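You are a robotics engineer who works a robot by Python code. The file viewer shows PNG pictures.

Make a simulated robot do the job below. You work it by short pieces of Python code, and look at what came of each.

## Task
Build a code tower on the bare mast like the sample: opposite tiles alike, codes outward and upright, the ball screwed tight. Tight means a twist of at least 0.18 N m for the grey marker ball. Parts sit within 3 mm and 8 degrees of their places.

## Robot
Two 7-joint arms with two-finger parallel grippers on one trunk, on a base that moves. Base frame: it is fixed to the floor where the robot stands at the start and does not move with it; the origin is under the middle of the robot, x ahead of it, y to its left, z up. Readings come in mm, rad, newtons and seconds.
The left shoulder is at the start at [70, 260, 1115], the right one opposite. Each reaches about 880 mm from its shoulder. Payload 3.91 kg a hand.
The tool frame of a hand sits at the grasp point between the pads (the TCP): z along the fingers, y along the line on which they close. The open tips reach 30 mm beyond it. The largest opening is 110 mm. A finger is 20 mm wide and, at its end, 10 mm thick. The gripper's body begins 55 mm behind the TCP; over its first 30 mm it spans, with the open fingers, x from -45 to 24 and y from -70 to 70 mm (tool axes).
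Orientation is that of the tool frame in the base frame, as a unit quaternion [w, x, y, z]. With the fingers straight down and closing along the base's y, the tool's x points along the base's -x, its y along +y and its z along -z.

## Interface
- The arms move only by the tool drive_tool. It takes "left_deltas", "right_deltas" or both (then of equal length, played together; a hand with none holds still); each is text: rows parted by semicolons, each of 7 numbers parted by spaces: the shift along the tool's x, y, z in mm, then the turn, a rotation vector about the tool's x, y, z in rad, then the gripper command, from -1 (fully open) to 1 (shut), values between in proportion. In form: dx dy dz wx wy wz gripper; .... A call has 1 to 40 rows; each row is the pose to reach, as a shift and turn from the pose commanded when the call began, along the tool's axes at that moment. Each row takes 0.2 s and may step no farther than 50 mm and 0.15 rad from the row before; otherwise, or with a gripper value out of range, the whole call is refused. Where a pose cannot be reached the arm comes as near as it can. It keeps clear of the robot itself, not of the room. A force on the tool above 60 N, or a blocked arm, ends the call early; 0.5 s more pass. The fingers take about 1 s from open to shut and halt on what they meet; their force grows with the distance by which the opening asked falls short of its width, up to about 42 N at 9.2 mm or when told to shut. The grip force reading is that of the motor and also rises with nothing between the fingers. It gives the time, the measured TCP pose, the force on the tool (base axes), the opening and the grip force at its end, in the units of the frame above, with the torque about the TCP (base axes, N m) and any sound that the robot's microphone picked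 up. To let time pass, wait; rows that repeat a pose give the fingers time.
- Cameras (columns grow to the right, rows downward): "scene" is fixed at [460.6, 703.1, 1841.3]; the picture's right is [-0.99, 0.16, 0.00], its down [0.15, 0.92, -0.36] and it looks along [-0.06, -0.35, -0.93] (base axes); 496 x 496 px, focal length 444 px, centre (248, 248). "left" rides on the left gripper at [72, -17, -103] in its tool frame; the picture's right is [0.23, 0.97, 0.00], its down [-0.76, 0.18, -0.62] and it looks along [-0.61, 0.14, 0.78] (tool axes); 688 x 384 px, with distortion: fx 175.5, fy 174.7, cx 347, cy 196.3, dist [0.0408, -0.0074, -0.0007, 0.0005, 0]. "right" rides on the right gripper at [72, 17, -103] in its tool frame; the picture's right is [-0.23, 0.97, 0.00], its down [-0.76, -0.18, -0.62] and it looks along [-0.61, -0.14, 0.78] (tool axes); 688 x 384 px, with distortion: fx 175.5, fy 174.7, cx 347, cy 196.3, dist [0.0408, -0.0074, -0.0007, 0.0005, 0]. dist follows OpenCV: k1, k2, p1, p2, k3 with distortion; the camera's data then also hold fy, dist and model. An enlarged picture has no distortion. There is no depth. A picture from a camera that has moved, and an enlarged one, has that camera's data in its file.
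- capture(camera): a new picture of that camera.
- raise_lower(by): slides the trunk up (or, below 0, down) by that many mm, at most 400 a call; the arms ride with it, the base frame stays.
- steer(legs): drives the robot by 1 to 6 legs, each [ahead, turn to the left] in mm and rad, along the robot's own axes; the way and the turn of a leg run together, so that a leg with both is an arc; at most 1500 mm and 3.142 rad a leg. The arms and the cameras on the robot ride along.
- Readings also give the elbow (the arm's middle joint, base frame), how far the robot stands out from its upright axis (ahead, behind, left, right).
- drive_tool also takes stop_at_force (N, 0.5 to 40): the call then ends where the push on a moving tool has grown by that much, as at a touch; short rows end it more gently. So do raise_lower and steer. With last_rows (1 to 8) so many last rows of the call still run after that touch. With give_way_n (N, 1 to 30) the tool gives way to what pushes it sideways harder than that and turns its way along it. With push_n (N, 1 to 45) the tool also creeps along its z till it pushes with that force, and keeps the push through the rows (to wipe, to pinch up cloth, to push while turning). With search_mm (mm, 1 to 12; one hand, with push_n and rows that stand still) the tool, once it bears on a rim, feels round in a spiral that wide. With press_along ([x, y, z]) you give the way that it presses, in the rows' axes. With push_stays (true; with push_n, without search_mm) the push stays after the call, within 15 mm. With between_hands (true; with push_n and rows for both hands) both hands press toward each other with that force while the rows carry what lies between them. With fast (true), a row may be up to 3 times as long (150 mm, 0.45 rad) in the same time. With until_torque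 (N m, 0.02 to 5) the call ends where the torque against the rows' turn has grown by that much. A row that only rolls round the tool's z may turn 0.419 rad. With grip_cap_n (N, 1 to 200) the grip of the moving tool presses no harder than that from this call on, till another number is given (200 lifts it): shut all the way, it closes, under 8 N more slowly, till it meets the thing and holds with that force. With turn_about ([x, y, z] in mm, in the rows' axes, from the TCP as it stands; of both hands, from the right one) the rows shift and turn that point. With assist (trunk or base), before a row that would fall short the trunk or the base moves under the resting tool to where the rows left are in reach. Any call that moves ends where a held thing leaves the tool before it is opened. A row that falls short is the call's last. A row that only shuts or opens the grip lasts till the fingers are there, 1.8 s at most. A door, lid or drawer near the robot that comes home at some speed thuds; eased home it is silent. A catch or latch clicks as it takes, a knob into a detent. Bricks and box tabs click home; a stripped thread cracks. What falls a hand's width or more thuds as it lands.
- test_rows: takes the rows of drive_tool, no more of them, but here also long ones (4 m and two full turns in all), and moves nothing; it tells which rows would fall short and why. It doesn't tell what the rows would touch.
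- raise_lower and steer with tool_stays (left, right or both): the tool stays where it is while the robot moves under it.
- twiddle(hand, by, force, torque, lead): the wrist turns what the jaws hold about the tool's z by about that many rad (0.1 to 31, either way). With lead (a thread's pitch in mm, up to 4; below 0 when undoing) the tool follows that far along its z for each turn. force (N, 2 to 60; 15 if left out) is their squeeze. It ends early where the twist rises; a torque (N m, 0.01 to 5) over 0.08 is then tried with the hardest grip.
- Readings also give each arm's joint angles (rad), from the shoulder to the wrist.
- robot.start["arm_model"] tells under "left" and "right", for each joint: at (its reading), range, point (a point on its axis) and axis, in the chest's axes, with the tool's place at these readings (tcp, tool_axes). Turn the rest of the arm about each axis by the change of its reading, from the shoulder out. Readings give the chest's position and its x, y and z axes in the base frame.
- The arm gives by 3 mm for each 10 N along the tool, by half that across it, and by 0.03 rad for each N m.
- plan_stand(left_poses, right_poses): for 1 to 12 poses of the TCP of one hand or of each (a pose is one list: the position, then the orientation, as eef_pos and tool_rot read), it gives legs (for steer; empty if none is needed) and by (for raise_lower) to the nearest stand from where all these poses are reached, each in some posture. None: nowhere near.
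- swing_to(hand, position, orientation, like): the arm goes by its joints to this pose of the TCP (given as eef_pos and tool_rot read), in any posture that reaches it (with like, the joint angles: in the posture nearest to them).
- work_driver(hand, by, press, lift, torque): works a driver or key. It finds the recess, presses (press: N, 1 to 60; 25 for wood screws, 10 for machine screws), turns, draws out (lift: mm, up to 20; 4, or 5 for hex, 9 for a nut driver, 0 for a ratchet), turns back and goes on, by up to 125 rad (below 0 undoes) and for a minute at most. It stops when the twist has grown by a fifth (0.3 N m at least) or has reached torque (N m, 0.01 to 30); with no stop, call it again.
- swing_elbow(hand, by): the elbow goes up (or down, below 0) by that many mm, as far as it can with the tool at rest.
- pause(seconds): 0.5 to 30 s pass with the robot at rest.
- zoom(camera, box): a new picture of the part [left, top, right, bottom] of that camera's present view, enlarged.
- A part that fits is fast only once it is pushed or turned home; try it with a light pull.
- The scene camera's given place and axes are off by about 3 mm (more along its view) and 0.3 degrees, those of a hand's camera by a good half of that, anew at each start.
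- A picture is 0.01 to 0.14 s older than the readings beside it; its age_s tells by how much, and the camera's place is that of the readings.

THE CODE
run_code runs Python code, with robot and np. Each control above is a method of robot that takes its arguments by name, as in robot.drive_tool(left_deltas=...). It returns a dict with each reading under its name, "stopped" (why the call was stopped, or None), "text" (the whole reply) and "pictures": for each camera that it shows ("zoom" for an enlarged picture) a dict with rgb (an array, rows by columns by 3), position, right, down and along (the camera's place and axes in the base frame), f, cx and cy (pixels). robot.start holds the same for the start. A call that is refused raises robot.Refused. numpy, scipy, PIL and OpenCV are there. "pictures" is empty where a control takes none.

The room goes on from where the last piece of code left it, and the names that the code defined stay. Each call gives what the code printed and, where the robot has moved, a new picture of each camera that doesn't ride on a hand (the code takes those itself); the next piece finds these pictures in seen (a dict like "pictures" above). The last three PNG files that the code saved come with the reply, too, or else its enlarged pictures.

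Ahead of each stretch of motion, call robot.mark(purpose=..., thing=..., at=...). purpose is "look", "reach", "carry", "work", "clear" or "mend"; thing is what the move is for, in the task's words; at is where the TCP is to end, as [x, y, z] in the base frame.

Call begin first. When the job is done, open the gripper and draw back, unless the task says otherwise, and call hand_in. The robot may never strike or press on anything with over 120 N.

Request:
begin()

```text
The code runs in /workdir/runs/start0.
time: 0.0
left_eef_pos: [420.7, 476.8, 1036.9]
left_tool_rot: [0.0, 0.0, 1.0, 0.0]
left_contact_force: [-0.5, -0.9, -0.8]
left_wrist_torque: [0.01, -0.01, 0.01]
left_grip_width: 109.7
left_finger_force: 0.0
left_joint angles: [-0.305, 2.354, 0.22, 1.967, -1.072, 0.6, 2.339]
left_elbow: [179.7, 525.2, 1365.7]
right_eef_pos: [317.0, 1.1, 1113.2]
right_tool_rot: [0.0, -0.001, 1.0, 0.0]
right_contact_force: [-1.0, 0.1, -0.3]
right_wrist_torque: [0.02, 0.01, -0.01]
right_grip_width: 110.2
right_finger_force: 0.0
right_joint angles: [2.278, 0.044, -1.347, 2.026, -1.422, 0.733, -2.588]
right_elbow: [356.2, -245.0, 1368.1]
trunk travel left (down, up): [-625.0, 315.0]
robot x, y, heading: [0.3, -0.4, 0.003]
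stands out: [473.0, 284.0, 606.0, 324.0]
chest position: [0.6, 0.4, 1115.5]
chest axes: [[1.0, 0.0, -0.0001], [0.0, 1.0, -0.0002], [0.0001, 0.0002, 1.0]]
at 0 s; pictures: scene
```

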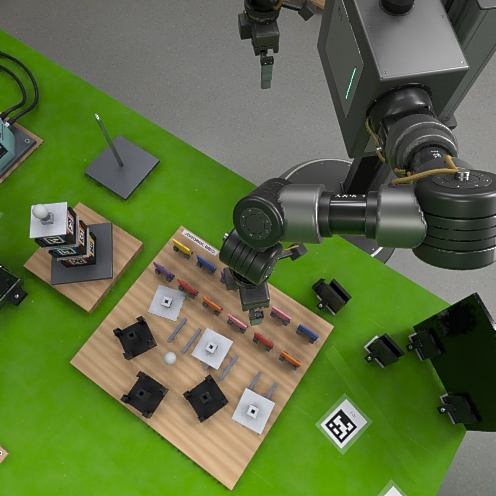

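```python
from PIL import Image
import cv2, json
print(robot.start.keys())
print(robot.start['arm_model'])
for k,v in robot.start['pictures'].items():
    print(k,{a:b for a,b in v.items() if a!='rgb'})
def Z(cam,box,name=None):
    r=robot.zoom(camera=cam,box=box)
    p=r['pictures']['zoom']
    if name: Image.fromarray(p['rgb']).save(name+'.png')
    return p
z1=Z('scene',[10,180,150,320],'z1')
z2=Z('scene',[60,210,340,490],'z2')
z3=Z('scene',[70,100,170,200],'z3')
print(z1['rgb'].shape,{a:b for a,b in z1.items() if a!='rgb'})
```

```text
dict_keys(['stopped', 'text', 'time', 'left_eef_pos', 'left_tool_rot', 'left_contact_force', 'left_wrist_torque', 'left_grip_width', 'left_finger_force', 'left_joint angles', 'left_elbow', 'right_eef_pos', 'right_tool_rot', 'right_contact_force', 'right_wrist_torque', 'right_grip_width', 'right_finger_force', 'right_joint angles', 'right_elbow', 'trunk travel left (down, up)', 'robot x, y, heading', 'stands out', 'chest position', 'chest axes', 'pictures', 'arm_model'])
{'left': {'at': [-0.30543, 2.35497, 0.22078, 1.96751, -1.07233, 0.60074, 2.33926], 'range': [[-1.15192, 2.96706], [-0.40143, 2.56563], [-2.56563, 2.56563], [0.03491, 2.51327], [-1.46608, 1.46608], [-2.00713, 2.00713], [-3.00197, 3.00197]], 'point': [[69.9, 187.6, 0.1], [69.9, 259.9, 0.1], [93.9, 340.3, 76.6], [180.5, 523.0, 250.6], [388.4, 444.8, 176.6], [418.8, 476.3, 112.6], [418.8, 476.3, 57.6]], 'axis': [[0.0, -1.0, -0.0002], [0.9538, 0.0001, -0.3005], [-0.2122, -0.7078, -0.6738], [0.0013, 0.6893, -0.7245], [-0.5733, -0.5931, -0.5653], [-0.719, 0.695, 0.0001], [0.0, -0.0001, 1.0]], 'slides': [False, False, False, False, False, False, False], 'tcp': [418.8, 476.3, -77.4], 'tool_axes': [[-1.0, -0.0001, 0.0], [-0.0001, 1.0, 0.0001], [0.0, 0.0001, -1.0]]}, 'right': {'at':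 [2.27783, 0.04346, -1.3467, 2.02703, -1.42297, 0.73269, -2.58815], 'range': [[-1.15192, 2.96706], [-0.40143, 2.56563], [-2.56563, 2.56563], [0.03491, 2.51327], [-1.46608, 1.46608], [-2.00713, 2.00713], [-3.00197, 3.00197]], 'point': [[69.9, -188.0, 0.0], [69.9, -260.4, 0.0], [156.1, -265.3, 73.7], [353.8, -246.6, 251.7], [272.4, -27.2, 247.1], [316.5, 0.1, 189.5], [316.5, 0.1, 134.5]], 'axis': [[0.0, -1.0, -0.0002], [0.6496, 0.0002, -0.7603], [0.7595, -0.0435, 0.649], [-0.6407, -0.2222, 0.7349], [0.6324, 0.3901, 0.6693], [-0.525, 0.8511, 0.0], [0.0005, 0.0003, -1.0]], 'slides': [False, False, False, False, False, False, False], 'tcp': [316.6, 0.1, -0.5], 'tool_axes': [[-1.0, 0.0007, -0.0005], [0.0007, 1.0, 0.0003], [0.0005, 0.0003, -1.0]]}}
scene {'position': array([ 460.6,  703.1, 1841.3]), 'right': array([-0.9874,  0.1585,  0.    ]), 'down': array([ 0.1482,  0.9229, -0.3553]), 'along': array([-0.0563, -0.3508, -0.9348]), 'f': 443.6, 'cx': 248.0, 'cy': 248.0, 'age_s': 0.106}
right {'position': array([ 243.8,   18.3, 1217.2]), 'right': array([ 2.285e-01,  9.736e-01, -4.000e-04]), 'down': array([ 0.7607, -0.1783,  0.6242]), 'along': array([ 0.6077, -0.1429, -0.7812]), 'f': 175.5, 'cx': 347.0, 'cy': 196.3, 'fy': 174.7, 'dist': array([ 0.0408, -0.0074, -0.0007,  0.0005,  0.    ]), 'model': 'radial', 'age_s': 0.027}
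left {'position': array([ 346.5,  460.5, 1140.1]), 'right': array([-2.264e-01,  9.740e-01, -7.000e-04]), 'down': array([0.7621, 0.1776, 0.6227]), 'along': array([ 0.6067,  0.1405, -0.7825]), 'f': 175.5, 'cx': 347.0, 'cy': 196.3, 'fy': 174.7, 'dist': array([ 0.0408, -0.0074, -0.0007,  0.0005,  0.    ]), 'model': 'radial', 'age_s': 0.034}
(496, 496, 3) {'position': array([ 460.6,  703.1, 1841.3]), 'right': array([-0.9874,  0.1585,  0.    ]), 'down': array([ 0.1482,  0.9229, -0.3553]), 'along': array([-0.0563, -0.3508, -0.9348]), 'f': 1571.5, 'cx': 843.2, 'cy': 240.9, 'age_s': 0.106}
at 0 s; pictures: z1.png, z2.png, z3.png
```

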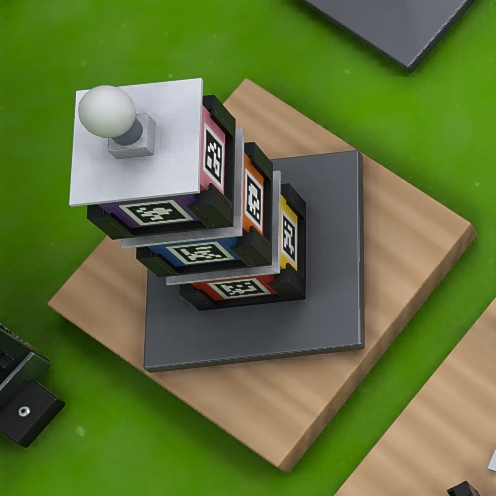

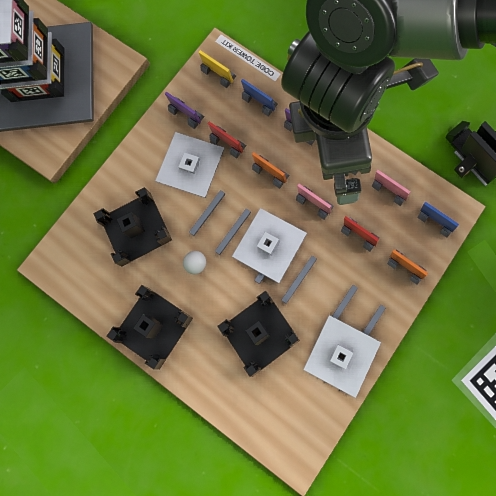

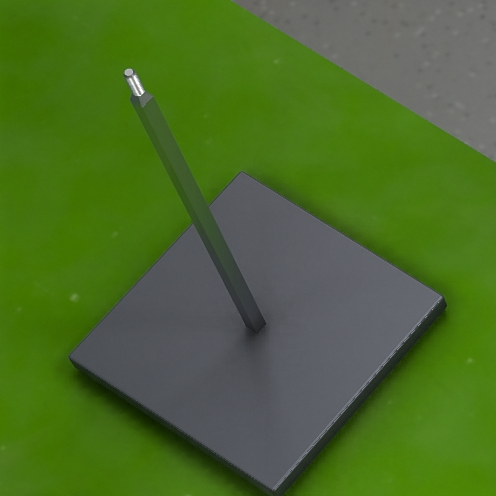

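```python
za=Z('scene',[110,310,193,393],'za')
zb=Z('scene',[180,320,280,440],'zb')
zc=Z('scene',[145,225,228,308],'zc')
```

```text
at 0 s; pictures: za.png, zb.png, zc.png
```

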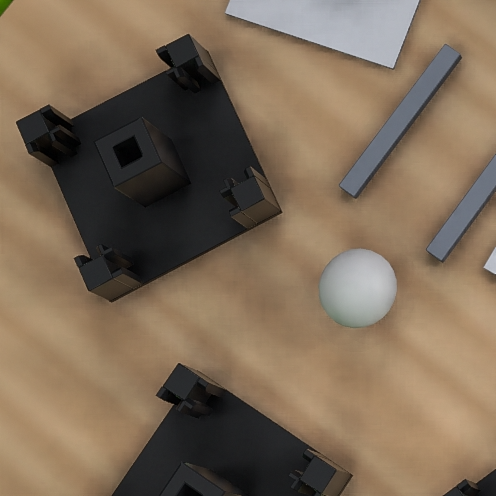

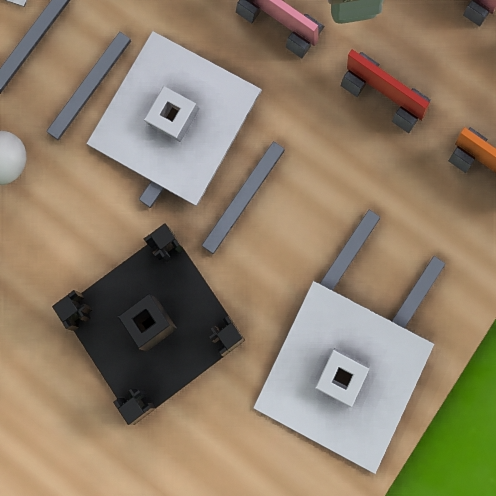

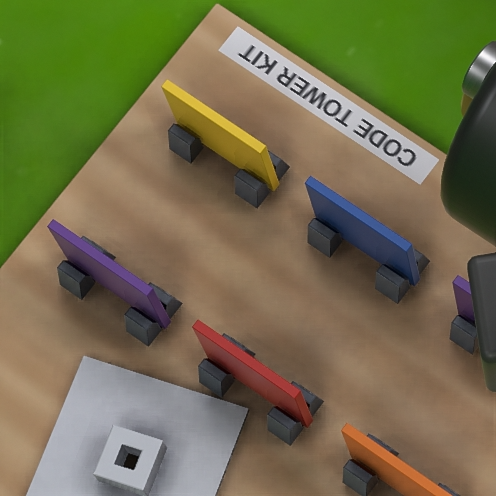

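```python
def C(cam,name=None):
    r=robot.capture(camera=cam)
    p=r['pictures'][cam]
    if name: Image.fromarray(p['rgb']).save(name+'.png')
    return p
L0=C('left','L0'); R0=C('right','R0')
zd=Z('scene',[25,190,108,273],'zd')
```

```text
at 0 s; pictures: L0.png, R0.png, zd.png
```

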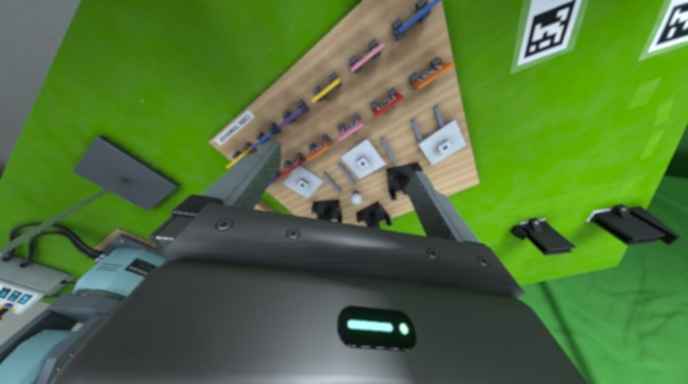

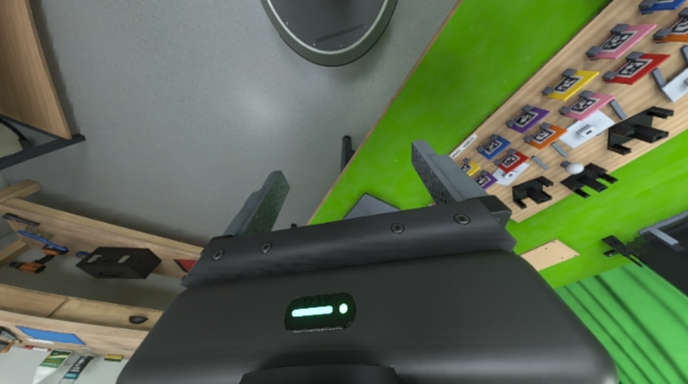

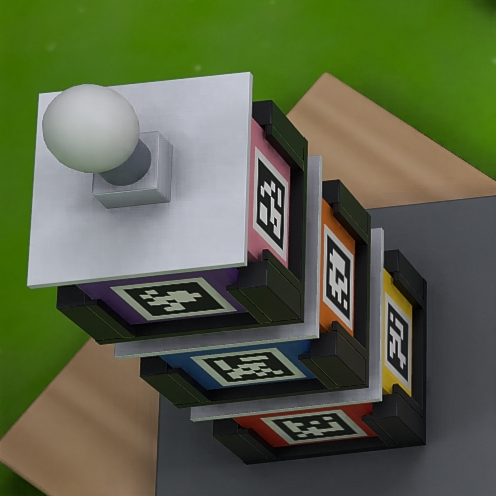

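```python
zr1=Z('right',[440,0,688,230],'zr1')
zl1=Z('left',[200,0,490,230],'zl1')
zr2=Z('right',[490,110,680,230],'zr2')
for p in (zr1,zl1,zr2): print(p['rgb'].shape,{a:b for a,b in p.items() if a!='rgb'})
```

```text
(382, 688, 3) {'position': array([ 243.8,   18.3, 1217.2]), 'right': array([ 2.285e-01,  9.736e-01, -4.000e-04]), 'down': array([ 0.7607, -0.1783,  0.6242]), 'along': array([ 0.6077, -0.1429, -0.7812]), 'f': 299.1, 'cx': 94.8, 'cy': 325.0, 'age_s': 0.027}
(382, 688, 3) {'position': array([ 346.5,  460.5, 1140.1]), 'right': array([-2.264e-01,  9.740e-01, -7.000e-04]), 'down': array([0.7621, 0.1776, 0.6227]), 'along': array([ 0.6067,  0.1405, -0.7825]), 'f': 300.0, 'cx': 347.4, 'cy': 324.3, 'age_s': 0.034}
(382, 688, 3) {'position': array([ 243.8,   18.3, 1217.2]), 'right': array([ 2.285e-01,  9.736e-01, -4.000e-04]), 'down': array([ 0.7607, -0.1783,  0.6242]), 'along': array([ 0.6077, -0.1429, -0.7812]), 'f': 572.7, 'cx': -396.9, 'cy': 274.1, 'age_s': 0.027}
at 0 s; pictures: zr1.png, zl1.png, zr2.png
```

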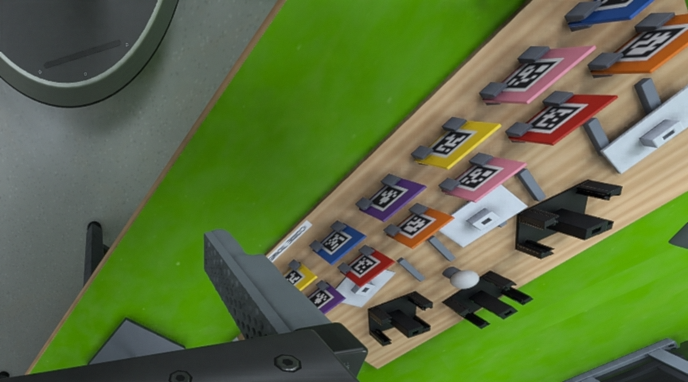

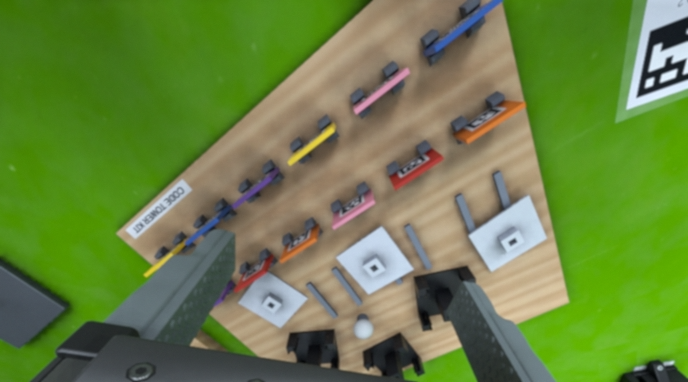

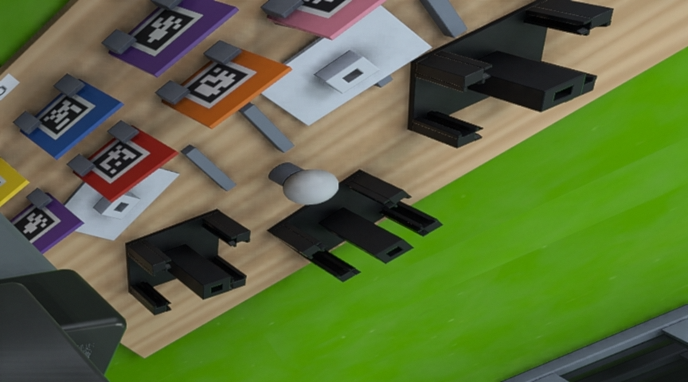

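```python
def ray(p,u,v):
    if 'dist' in p and p['dist'] is not None:
        K=np.array([[p['f'],0,p['cx']],[0,p.get('fy',p['f']),p['cy']],[0,0,1.]])
        x,y=cv2.undistortPoints(np.array([[[u,v]]],float),K,np.array(p['dist'],float)).ravel()
    else:
        x=(u-p['cx'])/p['f']; y=(v-p['cy'])/p.get('fy',p['f'])
    d=np.array(p['along'])+x*np.array(p['right'])+y*np.array(p['down'])
    return np.array(p['position'],float), d/np.linalg.norm(d)
def proj(p,X):
    X=np.atleast_2d(np.array(X,float))-np.array(p['position'])
    c=np.stack([X@p['right'],X@p['down'],X@p['along']],1)
    x=c[:,0]/c[:,2]; y=c[:,1]/c[:,2]
    if 'dist' in p and p['dist'] is not None:
        k1,k2,p1,p2,k3=p['dist']; r2=x*x+y*y; s=1+k1*r2+k2*r2**2+k3*r2**3
        x,y=x*s+2*p1*x*y+p2*(r2+2*x*x), y*s+p1*(r2+2*y*y)+2*p2*x*y
    return np.stack([p['cx']+p['f']*x,p['cy']+p.get('fy',p['f'])*y],1)
def onz(p,u,v,z):
    o,d=ray(p,u,v); return o+d*(z-o[2])/d[2]
def tri(*obs):
    A=np.zeros((3,3));b=np.zeros(3);rs=[]
    for p,u,v in obs:
        o,d=ray(p,u,v);M=np.eye(3)-np.outer(d,d);A+=M;b+=M@o;rs.append((o,M))
    X=np.linalg.solve(A,b)
    return X.round(1),[round(float(np.linalg.norm(M@(X-o))),1) for o,M in rs]
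np.set_printoptions(suppress=True,precision=3,linewidth=160)
print('board corner label',tri((z2,216,28),(zl1,117,233)))
print('board corner far-left',tri((z2,304,495),(zl1,568,302)))
print('board corner far right',tri((z2,18,270),(zr2,146,358)))
print('ball',tri((za,358,288),(zr2,311,186),(zl1,364,328)))
print('plate mid hole',tri((zb,171,112),(zr2,353,75),(zl1,374,267)))
print('plate left hole',tri((zb,342,377),(zl1,512,241)))
print('plate right hole',tri((zc,129,457),(zr2,121,207),(zl1,271,304)))
print('frame1 hole',tri((za,128,150),(zr2,216,290)))
print('frame3 hole',tri((zb,144,320),(zr2,563,93)))
print('yellow top corner',tri((zc,166,83),(zl1,145,275)))
print('mast base corner',tri((z3,444,299),(L0,178,187)),tri((z3,444,299),(L0,101,136)),tri((z3,275,489),(L0,178,187)))
```

```text
board corner label (array([557.5, 208.6, 767.1]), [1.9, 1.9])
board corner far-left (array([519.2, 841.8, 765.5]), [0.6, 0.6])
board corner far right (array([859.6, 516.5, 761.4]), [1.8, 1.8])
ball (array([620. , 549.3, 789.1]), [0.7, 0.9, 0.3])
plate mid hole (array([522.1, 537.7, 782.4]), [1.0, 1.2, 0.8])
plate left hole (array([448. , 693.8, 783.4]), [0.4, 0.4])
plate right hole (array([616.7, 409. , 776.7]), [1.6, 0.7, 1.2])
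frame1 hole (array([699. , 486.7, 817.1]), [1.8, 1.8])
frame3 hole (array([548.7, 649. , 817.7]), [1.1, 1.1])
yellow top corner (array([579.7, 262.1, 815. ]), [2.0, 2.0])
mast base corner (array([596.8, 146.1, 889.2]), [57.2, 57.2]) (array([598.2,  -1.5, 765.2]), [1.6, 1.6]) (array([699.3, 108.3, 772. ]), [0.7, 0.7])
at 0 s; pictures: none, as the robot has not moved
```

```python
def up(p,name,box=None,s=2,gain=1.0,gamma=1.0):
    a=p['rgb'].astype(float)/255
    a=np.clip(a*gain,0,1)**gamma
    im=Image.fromarray((a*255).astype(np.uint8))
    if box: im=im.crop(box)
    im=im.resize((int(im.width*s),int(im.height*s)),Image.BICUBIC); im.save(name+'.png')
zf1=Z('scene',[108,312,162,366]); up(zf1,'a',s=2,gain=1.6,gamma=0.6)
zf3=Z('scene',[180,372,234,426]); up(zf3,'b',s=2,gain=1.6,gamma=0.6)
zrf3=Z('right',[600,100,680,160]); up(zrf3,'c',s=1.6,gain=1.6,gamma=0.6)
```

```text
at 0 s; pictures: a.png, b.png, c.png
```

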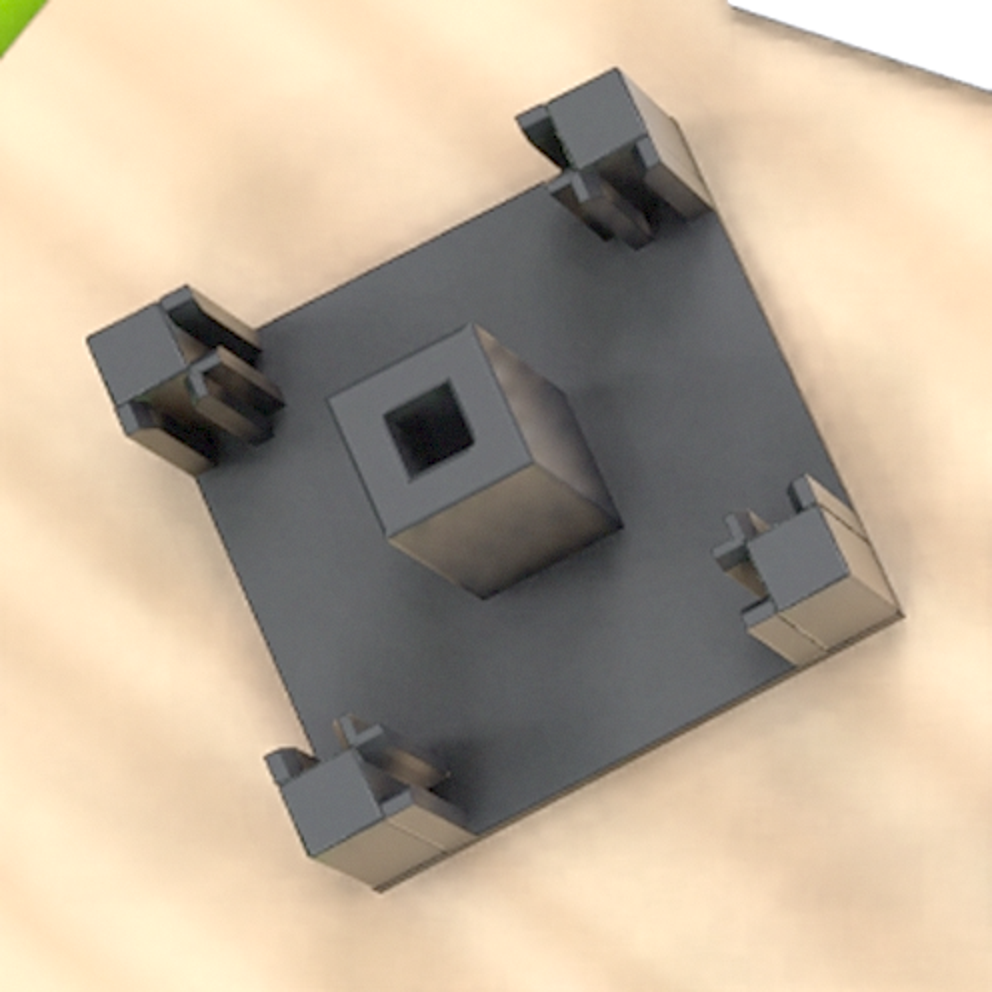

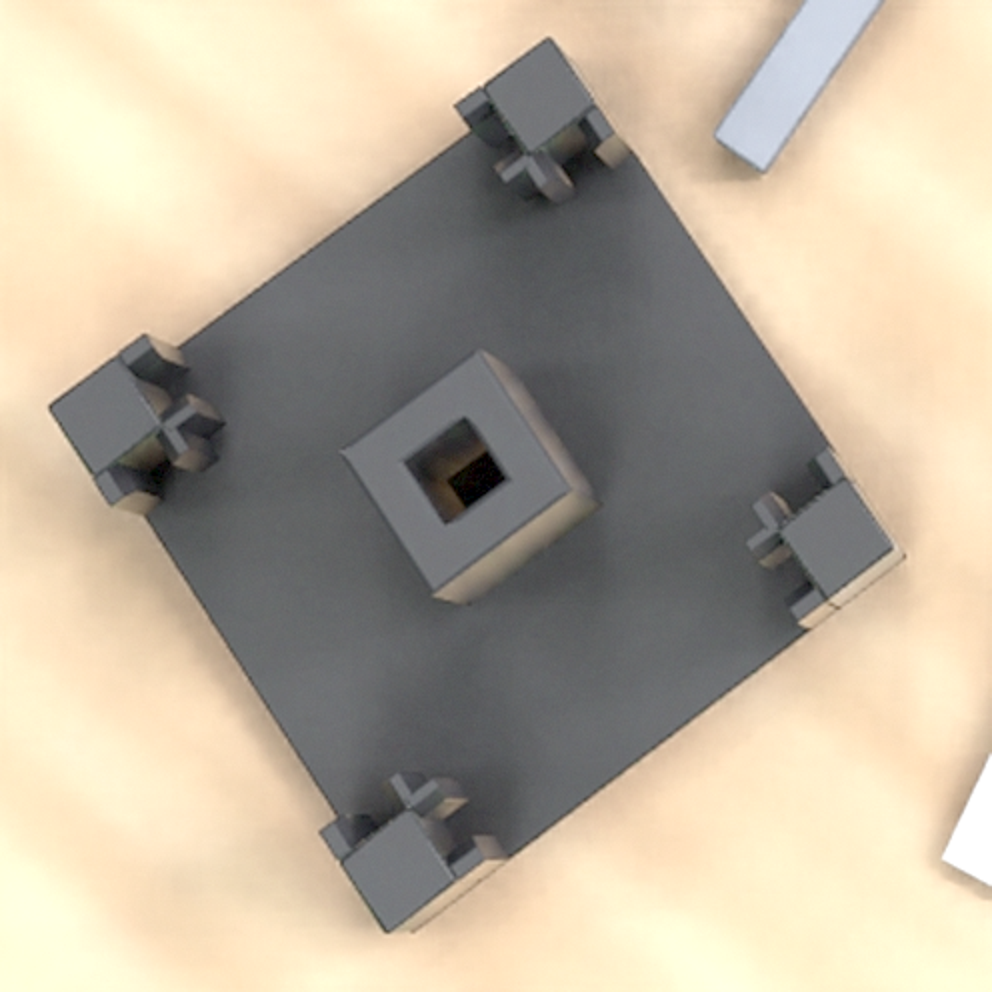

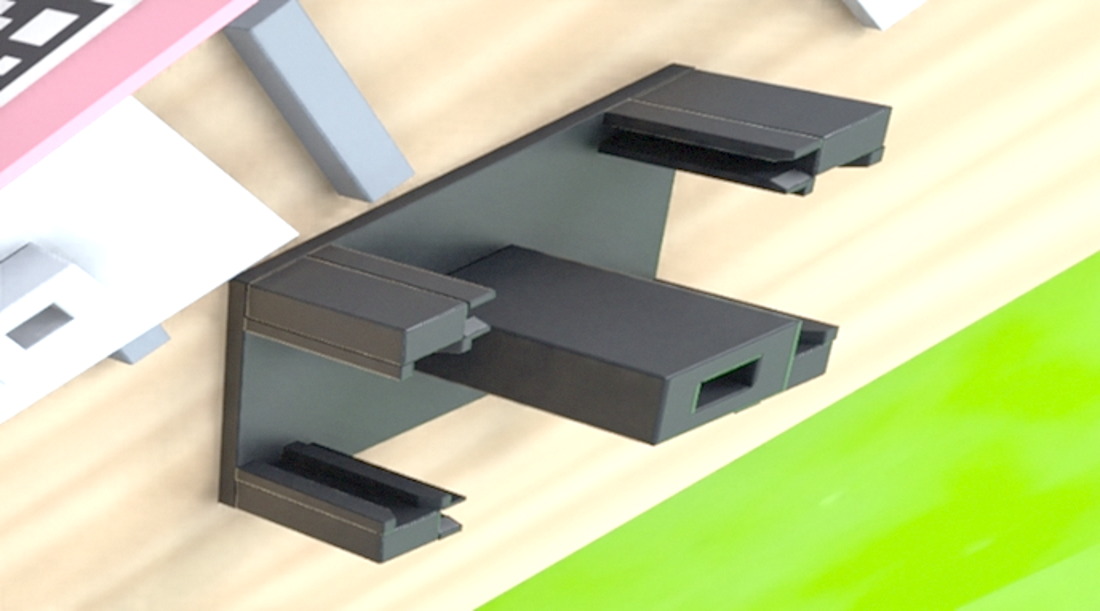

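```python
def T2(a,b): return tri((zf3,a[0]/2,a[1]/2),(zrf3,b[0]/1.6,b[1]/1.6))
for n,a,b in [('post -y',(549,38),(406,331)),('post -x',(893,548),(891,107)),('post +x',(49,407),(381,562)),('hub',(482,349),(667,377)),('hub',(341,451),(654,443)),('hub',(571,489),(800,320)),('hub',(436,597),(786,389)),('base',(906,556),(672,64))]:
    print(n,T2(a,b))
def Q(p,pts,z,s=2):
    P=np.array([onz(p,u/s,v/s,z) for u,v in pts]); d=np.roll(P,-1,0)-P
    print('c',P.mean(0),'sides',np.linalg.norm(d,axis=1),'ang',np.degrees(np.arctan2(d[:,1],d[:,0]))%90)
    return P
Q(zf3,[(549,38),(49,407),(388,934),(893,548)],799)
Q(zf3,[(482,349),(341,451),(436,597),(571,489)],817)
Q(zf3,[(467,417),(403,461),(446,523),(511,478)],817)
Q(zf3,[(549,38),(485,87),(531,152),(595,103)],799)
zt1=Z('right',[575,10,688,90]); up(zt1,'a',s=1.6)
zt2=Z('right',[495,60,620,160]); up(zt2,'b',s=1.6)
zt3=Z('right',[455,125,545,200]); up(zt3,'c',s=1.6)
```

```text
post -y (array([532.7, 599.9, 798.3]), [1.0, 1.0])
post -x (array([499.5, 665.6, 798.8]), [1.3, 1.3])
post +x (array([598.4, 633.2, 798. ]), [1.1, 1.1])
hub (array([544.2, 636. , 817.1]), [1.3, 1.3])
hub (array([562.1, 645. , 816.9]), [1.0, 1.0])
hub (array([535.6, 653.6, 817.4]), [1.2, 1.2])
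hub (array([553.2, 663. , 817.4]), [1.4, 1.4])
base (array([499.3, 665.5, 763.2]), [1.2, 1.2])
c [547.794 649.879 799.   ] sides [73.589 73.784 73.599 73.674] ang [26.946 26.97  27.032 26.978]
c [547.654 649.855 817.   ] sides [20.112 20.294 19.802 19.401] ang [26.088 26.833 28.667 25.892]
c [547.723 649.674 817.   ] sides [8.974 8.82  9.111 8.816] ang [24.63  28.406 24.717 29.299]
c [533.679 606.894 799.   ] sides [9.666 9.704 9.64  9.724] ang [27.977 28.399 27.858 28.243]
at 0 s; pictures: a.png, b.png, c.png
```

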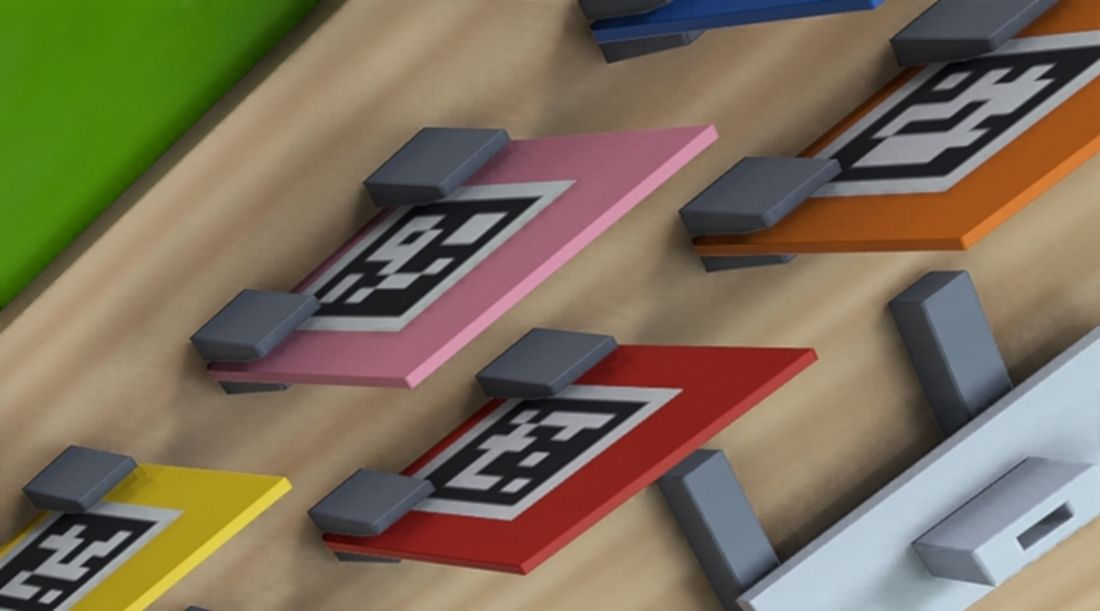

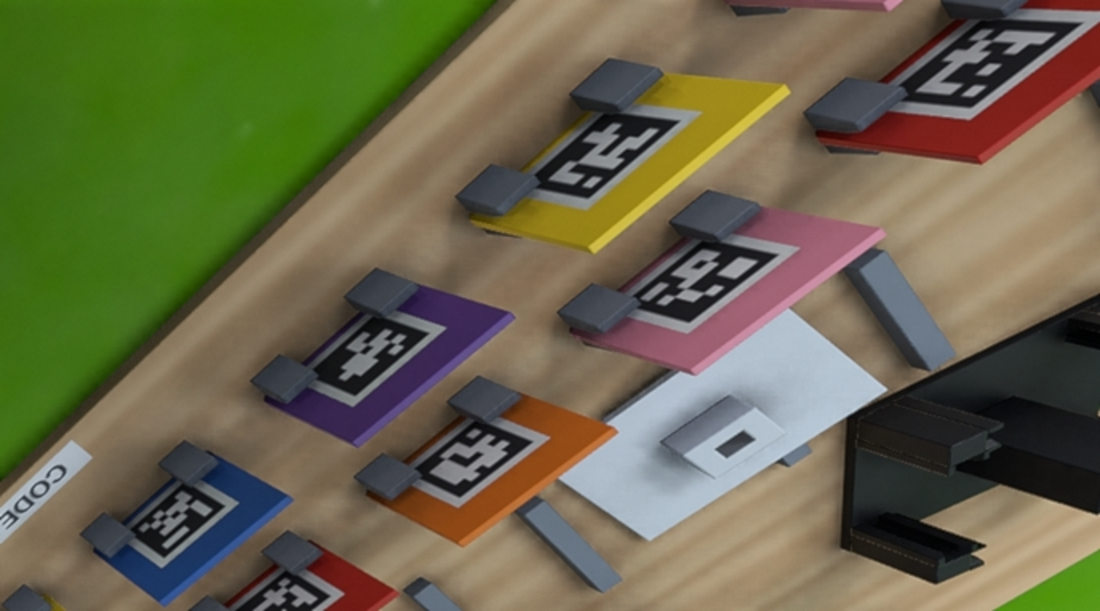

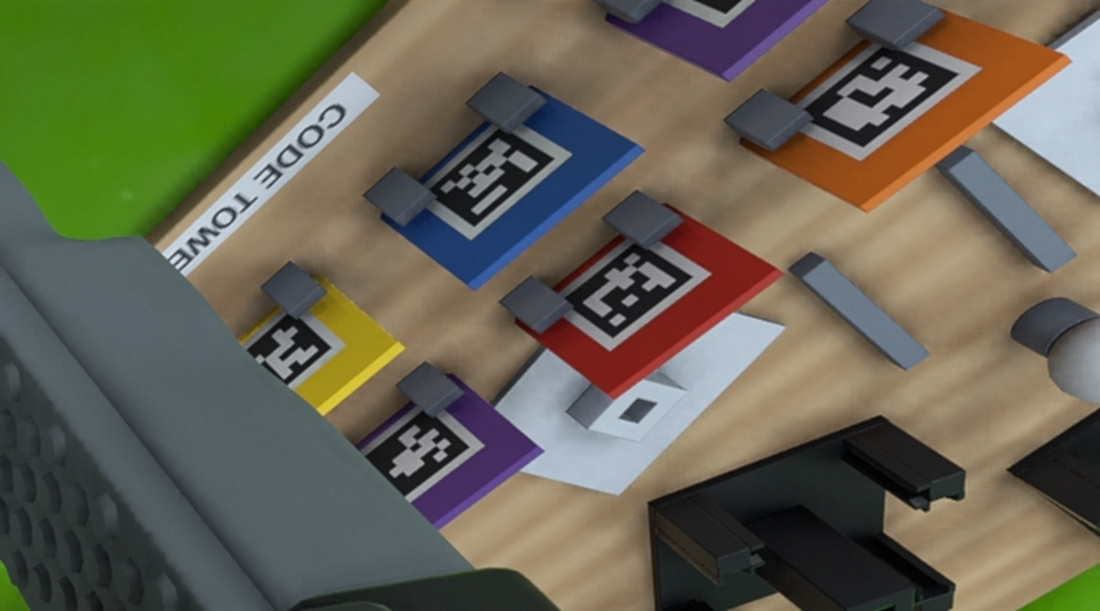

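```python
zm1=Z('scene',[86,106,116,136]); up(zm1,'a',s=2,gain=1.3,gamma=0.7)
zm2=Z('left',[0,125,200,275]); up(zm2,'b',s=1.6,gain=1.3,gamma=0.7)
zb1=Z('right',[550,150,595,185]); up(zb1,'c',s=1.6)
```

```text
at 0 s; pictures: a.png, b.png, c.png
```

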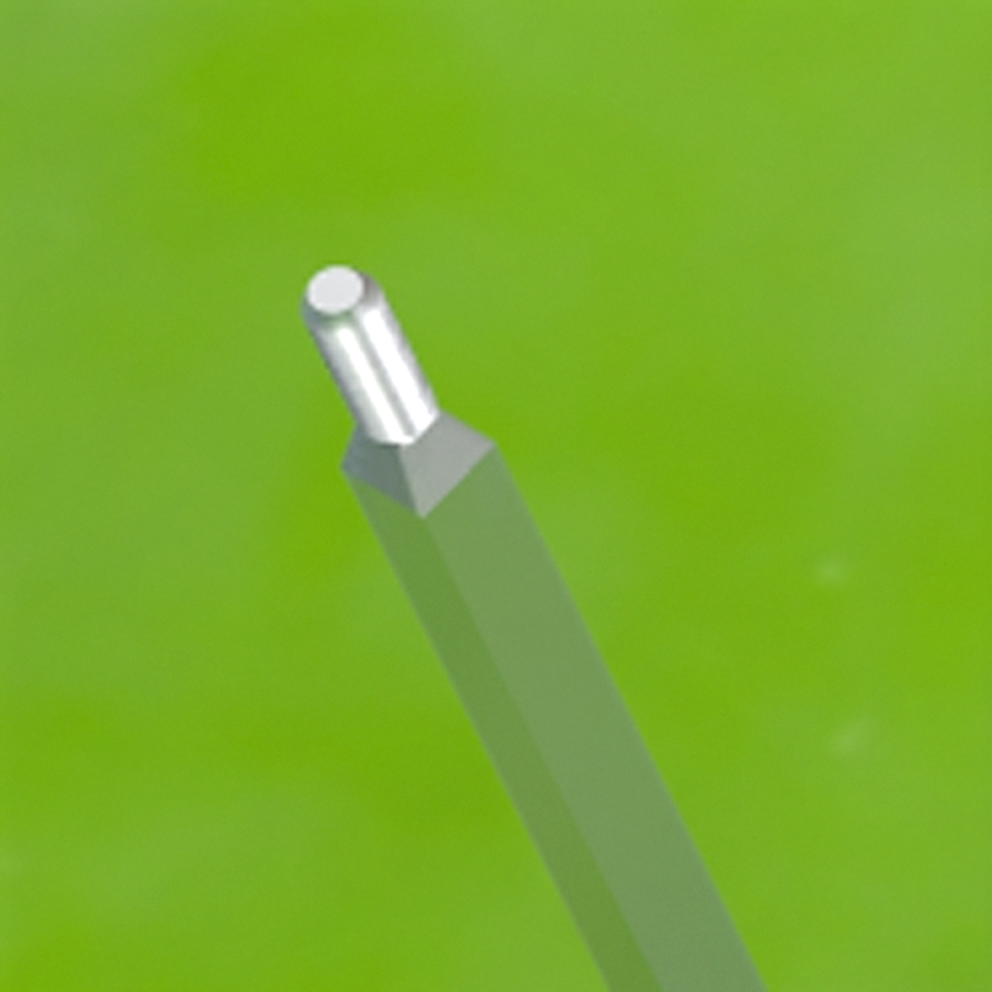

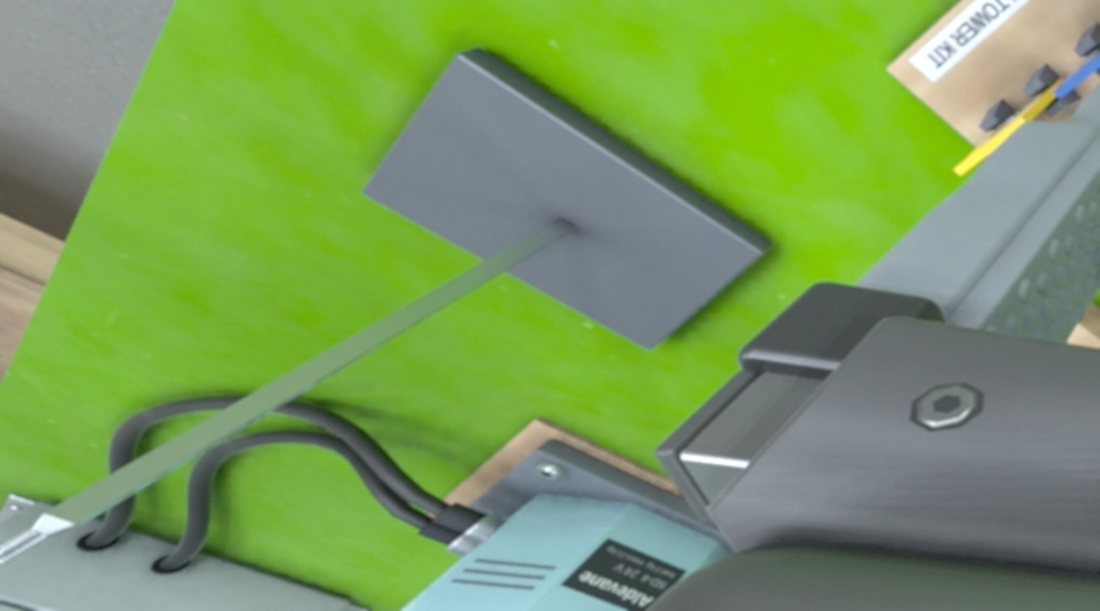

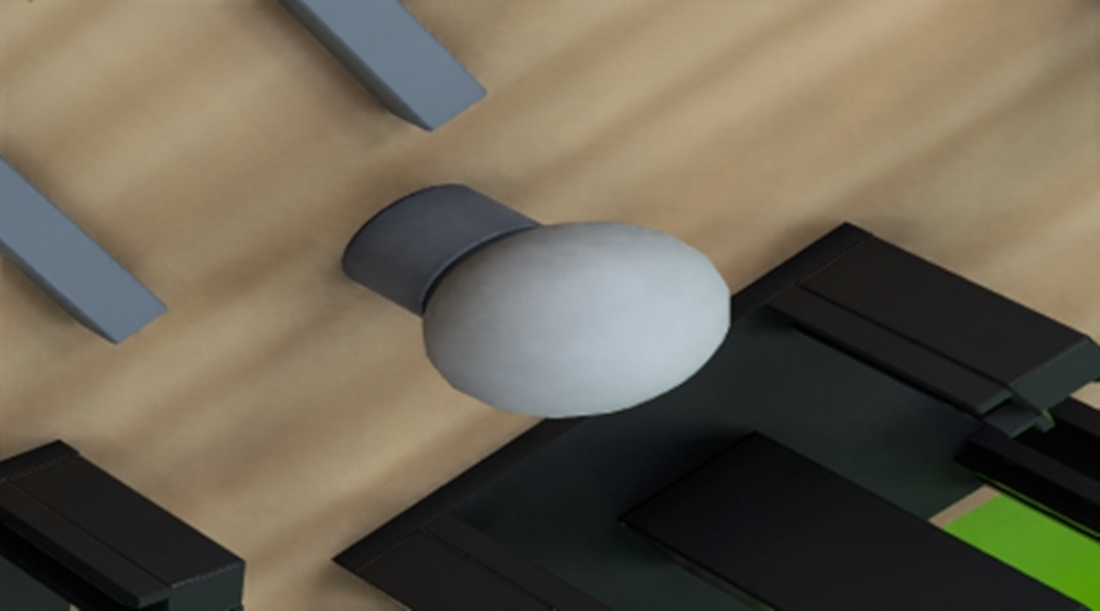

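```python
s=1.6
for n,a,b in [('c1',(444,299),(462,55)),('c2',(275,489),(757,253)),('c3',(69,358),(653,349)),('c4',(242,171),(363,191)),('foot',(256,325),(566,226))]:
    print(n,tri((z3,*a),(zm2,b[0]/s,b[1]/s)))
print('taper',tri((zm1,423/2,517/2),(zm2,72/s,523/s)),tri((zm1,496/2,446/2),(zm2,47/s,514/s)))
P=Q(z3,[(444,299),(275,489),(69,358),(242,171)],763,s=1)
c=P.mean(0)
def hz(p,u,v,xy):
    o,d=ray(p,u,v); t=((np.array(xy[:2])-o[:2])@d[:2])/(d[:2]@d[:2]); return o+t*d
print('tip',hz(zm1,335/2,289/2,c),'stud foot',hz(zm1,398/2,413/2,c),'taper foot',hz(zm1,419/2,456/2,c))
print(Q(zm1,[(341,466),(423,517),(496,446),(414,395)],960))
# sample
print('sample base');Q(z1,[(361,151),(364,346),(145,368),(149,172)],783,s=1)
for z in (960,970,980,990): Q(zd,[(252,72),(247,264),(27,287),(39,94)],z,s=1)
print('board corners',[onz(z2,u,v,764) for u,v in [(216,28),(485,207),(304,495),(18,270)]])
sc=robot.start['pictures']['scene']
print('table edge',[onz(sc,u,v,752) for u,v in [(0,30),(100,90),(255,185),(400,272)]])
# top view
def topview(p,z,x0,x1,y0,y1,res=1.0):
    xs=np.arange(x1,x0,-res); ys=np.arange(y1,y0,-res)
    X,Y=np.meshgrid(xs,ys,indexing='ij'); P=np.stack([X,Y,np.full_like(X,z)],-1).reshape(-1,3)
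    uv=proj(p,P).reshape(len(xs),len(ys),2).astype(np.float32)
    return cv2.remap(p['rgb'],uv[...,0],uv[...,1],cv2.INTER_CUBIC)
tv=topview(sc,760,-200,1200,-400,1100,1.4)
for x in range(-200,1201,200): cv2.line(tv,(0,int((1200-x)/1.4)),(2000,int((1200-x)/1.4)),(255,255,255),1); cv2.putText(tv,'x%d'%x,(2,int((1200-x)/1.4)-2),0,0.5,(255,255,0))
for y in range(-400,1101,200): cv2.line(tv,(int((1100-y)/1.4),0),(int((1100-y)/1.4),2000),(255,255,255),1); cv2.putText(tv,'y%d'%y,(int((1100-y)/1.4)+2,14),0,0.5,(255,255,0))
Image.fromarray(tv).save('a.png')
```

```text
c1 (array([596.4,   3.8, 774.4]), [2.5, 2.5])
c2 (array([697.8, 108.2, 775.3]), [2.6, 2.6])
c3 (array([806.7,   6.9, 772.1]), [2.3, 2.3])
c4 (array([ 703.8, -101.1,  772.8]), [2.8, 2.8])
foot (array([701.6,   4.6, 775.8]), [2.4, 2.4])
taper (array([701. ,   9.6, 977.9]), [2.9, 2.9]) (array([695.9,   4.9, 978. ]), [2.2, 2.2])
c [704.835  -0.06  763.   ] sides [146.753 148.338 150.082 150.429] ang [45.959 47.294 46.773 46.013]
tip [705.173   0.058 988.909] stud foot [705.137   0.045 974.571] taper foot [705.176   0.059 969.546]
c [707.891  -7.651 960.   ] sides [8.076 7.9   8.093 7.912] ang [46.47  44.469 46.384 44.594]
[[713.636  -7.66  960.   ]
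 [707.781  -2.098 960.   ]
 [702.143  -7.632 960.   ]
 [708.003 -13.215 960.   ]]
sample base
c [815.574 251.199 783.   ] sides [150.941 152.18  150.443 154.406] ang [87.895 86.931 88.746 87.136]
c [825.765 238.607 960.   ] sides [77.523 78.137 77.376 77.825] ang [87.803 87.445 87.573 87.552]
c [821.622 243.878 970.   ] sides [76.643 77.251 76.498 76.942] ang [87.803 87.445 87.573 87.552]
c [817.478 249.148 980.   ] sides [75.764 76.364 75.62  76.059] ang [87.803 87.445 87.573 87.552]
c [813.335 254.419 990.   ] sides [74.884 75.478 74.742 75.176] ang [87.803 87.445 87.573 87.552]
board corners [array([558.485, 209.031, 764.   ]), array([222.066, 534.654, 764.   ]), array([518.674, 842.259, 764.   ]), array([857.11 , 518.121, 764.   ])]
table edge [array([1066.566, -576.438,  752.   ]), array([ 757.564, -283.97 ,  752.   ]), array([346.134, 112.63 , 752.   ]), array([ 19.164, 421.58 , 752.   ])]
at 0 s; pictures: a.png
```

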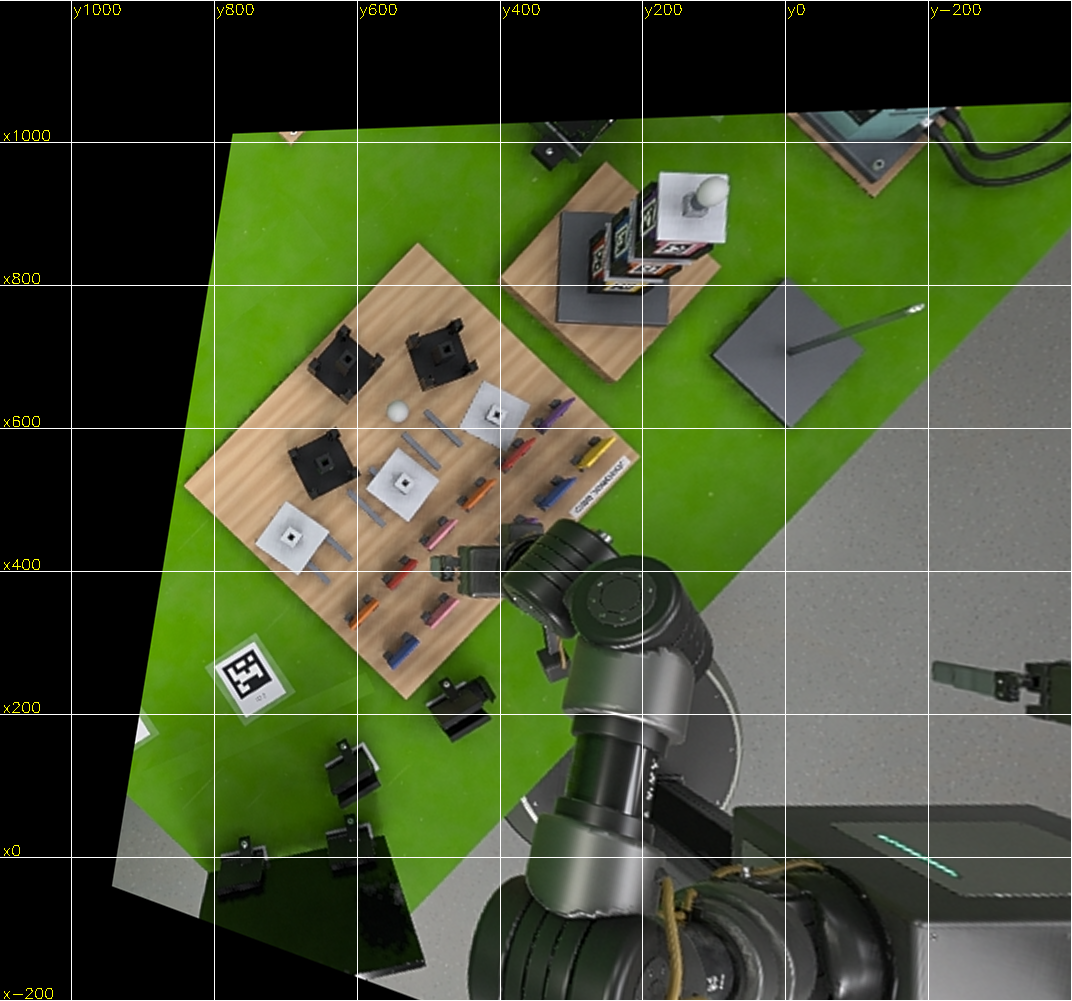

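```python
for k in ['left_eef_pos','left_tool_rot','left_joint angles','chest position','robot x, y, heading']: print(k,repr(robot.start[k]))
def Rz(a): c,s=np.cos(a),np.sin(a); return np.array([[c,-s,0],[s,c,0],[0,0,1.]])
def rect(p,o,ex,ey,w,h,res):
    xs=np.arange(-w/2,w/2,res)+res/2; ys=np.arange(-h/2,h/2,res)+res/2
    X,Y=np.meshgrid(xs,ys); P=np.array(o)+X[...,None]*np.array(ex)+Y[...,None]*np.array(ey)
    uv=proj(p,P.reshape(-1,3)).reshape(len(ys),len(xs),2).astype(np.float32)
    return cv2.remap(p['rgb'],uv[...,0],uv[...,1],cv2.INTER_CUBIC)
def gam(a,gain=1.6,g=0.6): return (np.clip(a/255.*gain,0,1)**g*255).astype(np.uint8)
R=Rz(np.radians(26.98))
a=rect(zf3,[547.79,649.88,799],R[:,0],-R[:,1],84,84,0.07)
Image.fromarray(gam(a,2.5,0.7)).save('a.png')
zt4=Z('scene',[275,320,325,370]); up(zt4,'b',s=2)
zt5=Z('left',[405,0,470,100]); up(zt5,'c',s=1.6)
```

```text
left_eef_pos [420.7, 476.8, 1036.9]
left_tool_rot [0.0, 0.0, 1.0, 0.0]
left_joint angles [-0.305, 2.354, 0.22, 1.967, -1.072, 0.6, 2.339]
chest position [0.6, 0.4, 1115.5]
robot x, y, heading [0.3, -0.4, 0.003]
at 0 s; pictures: a.png, b.png, c.png
```

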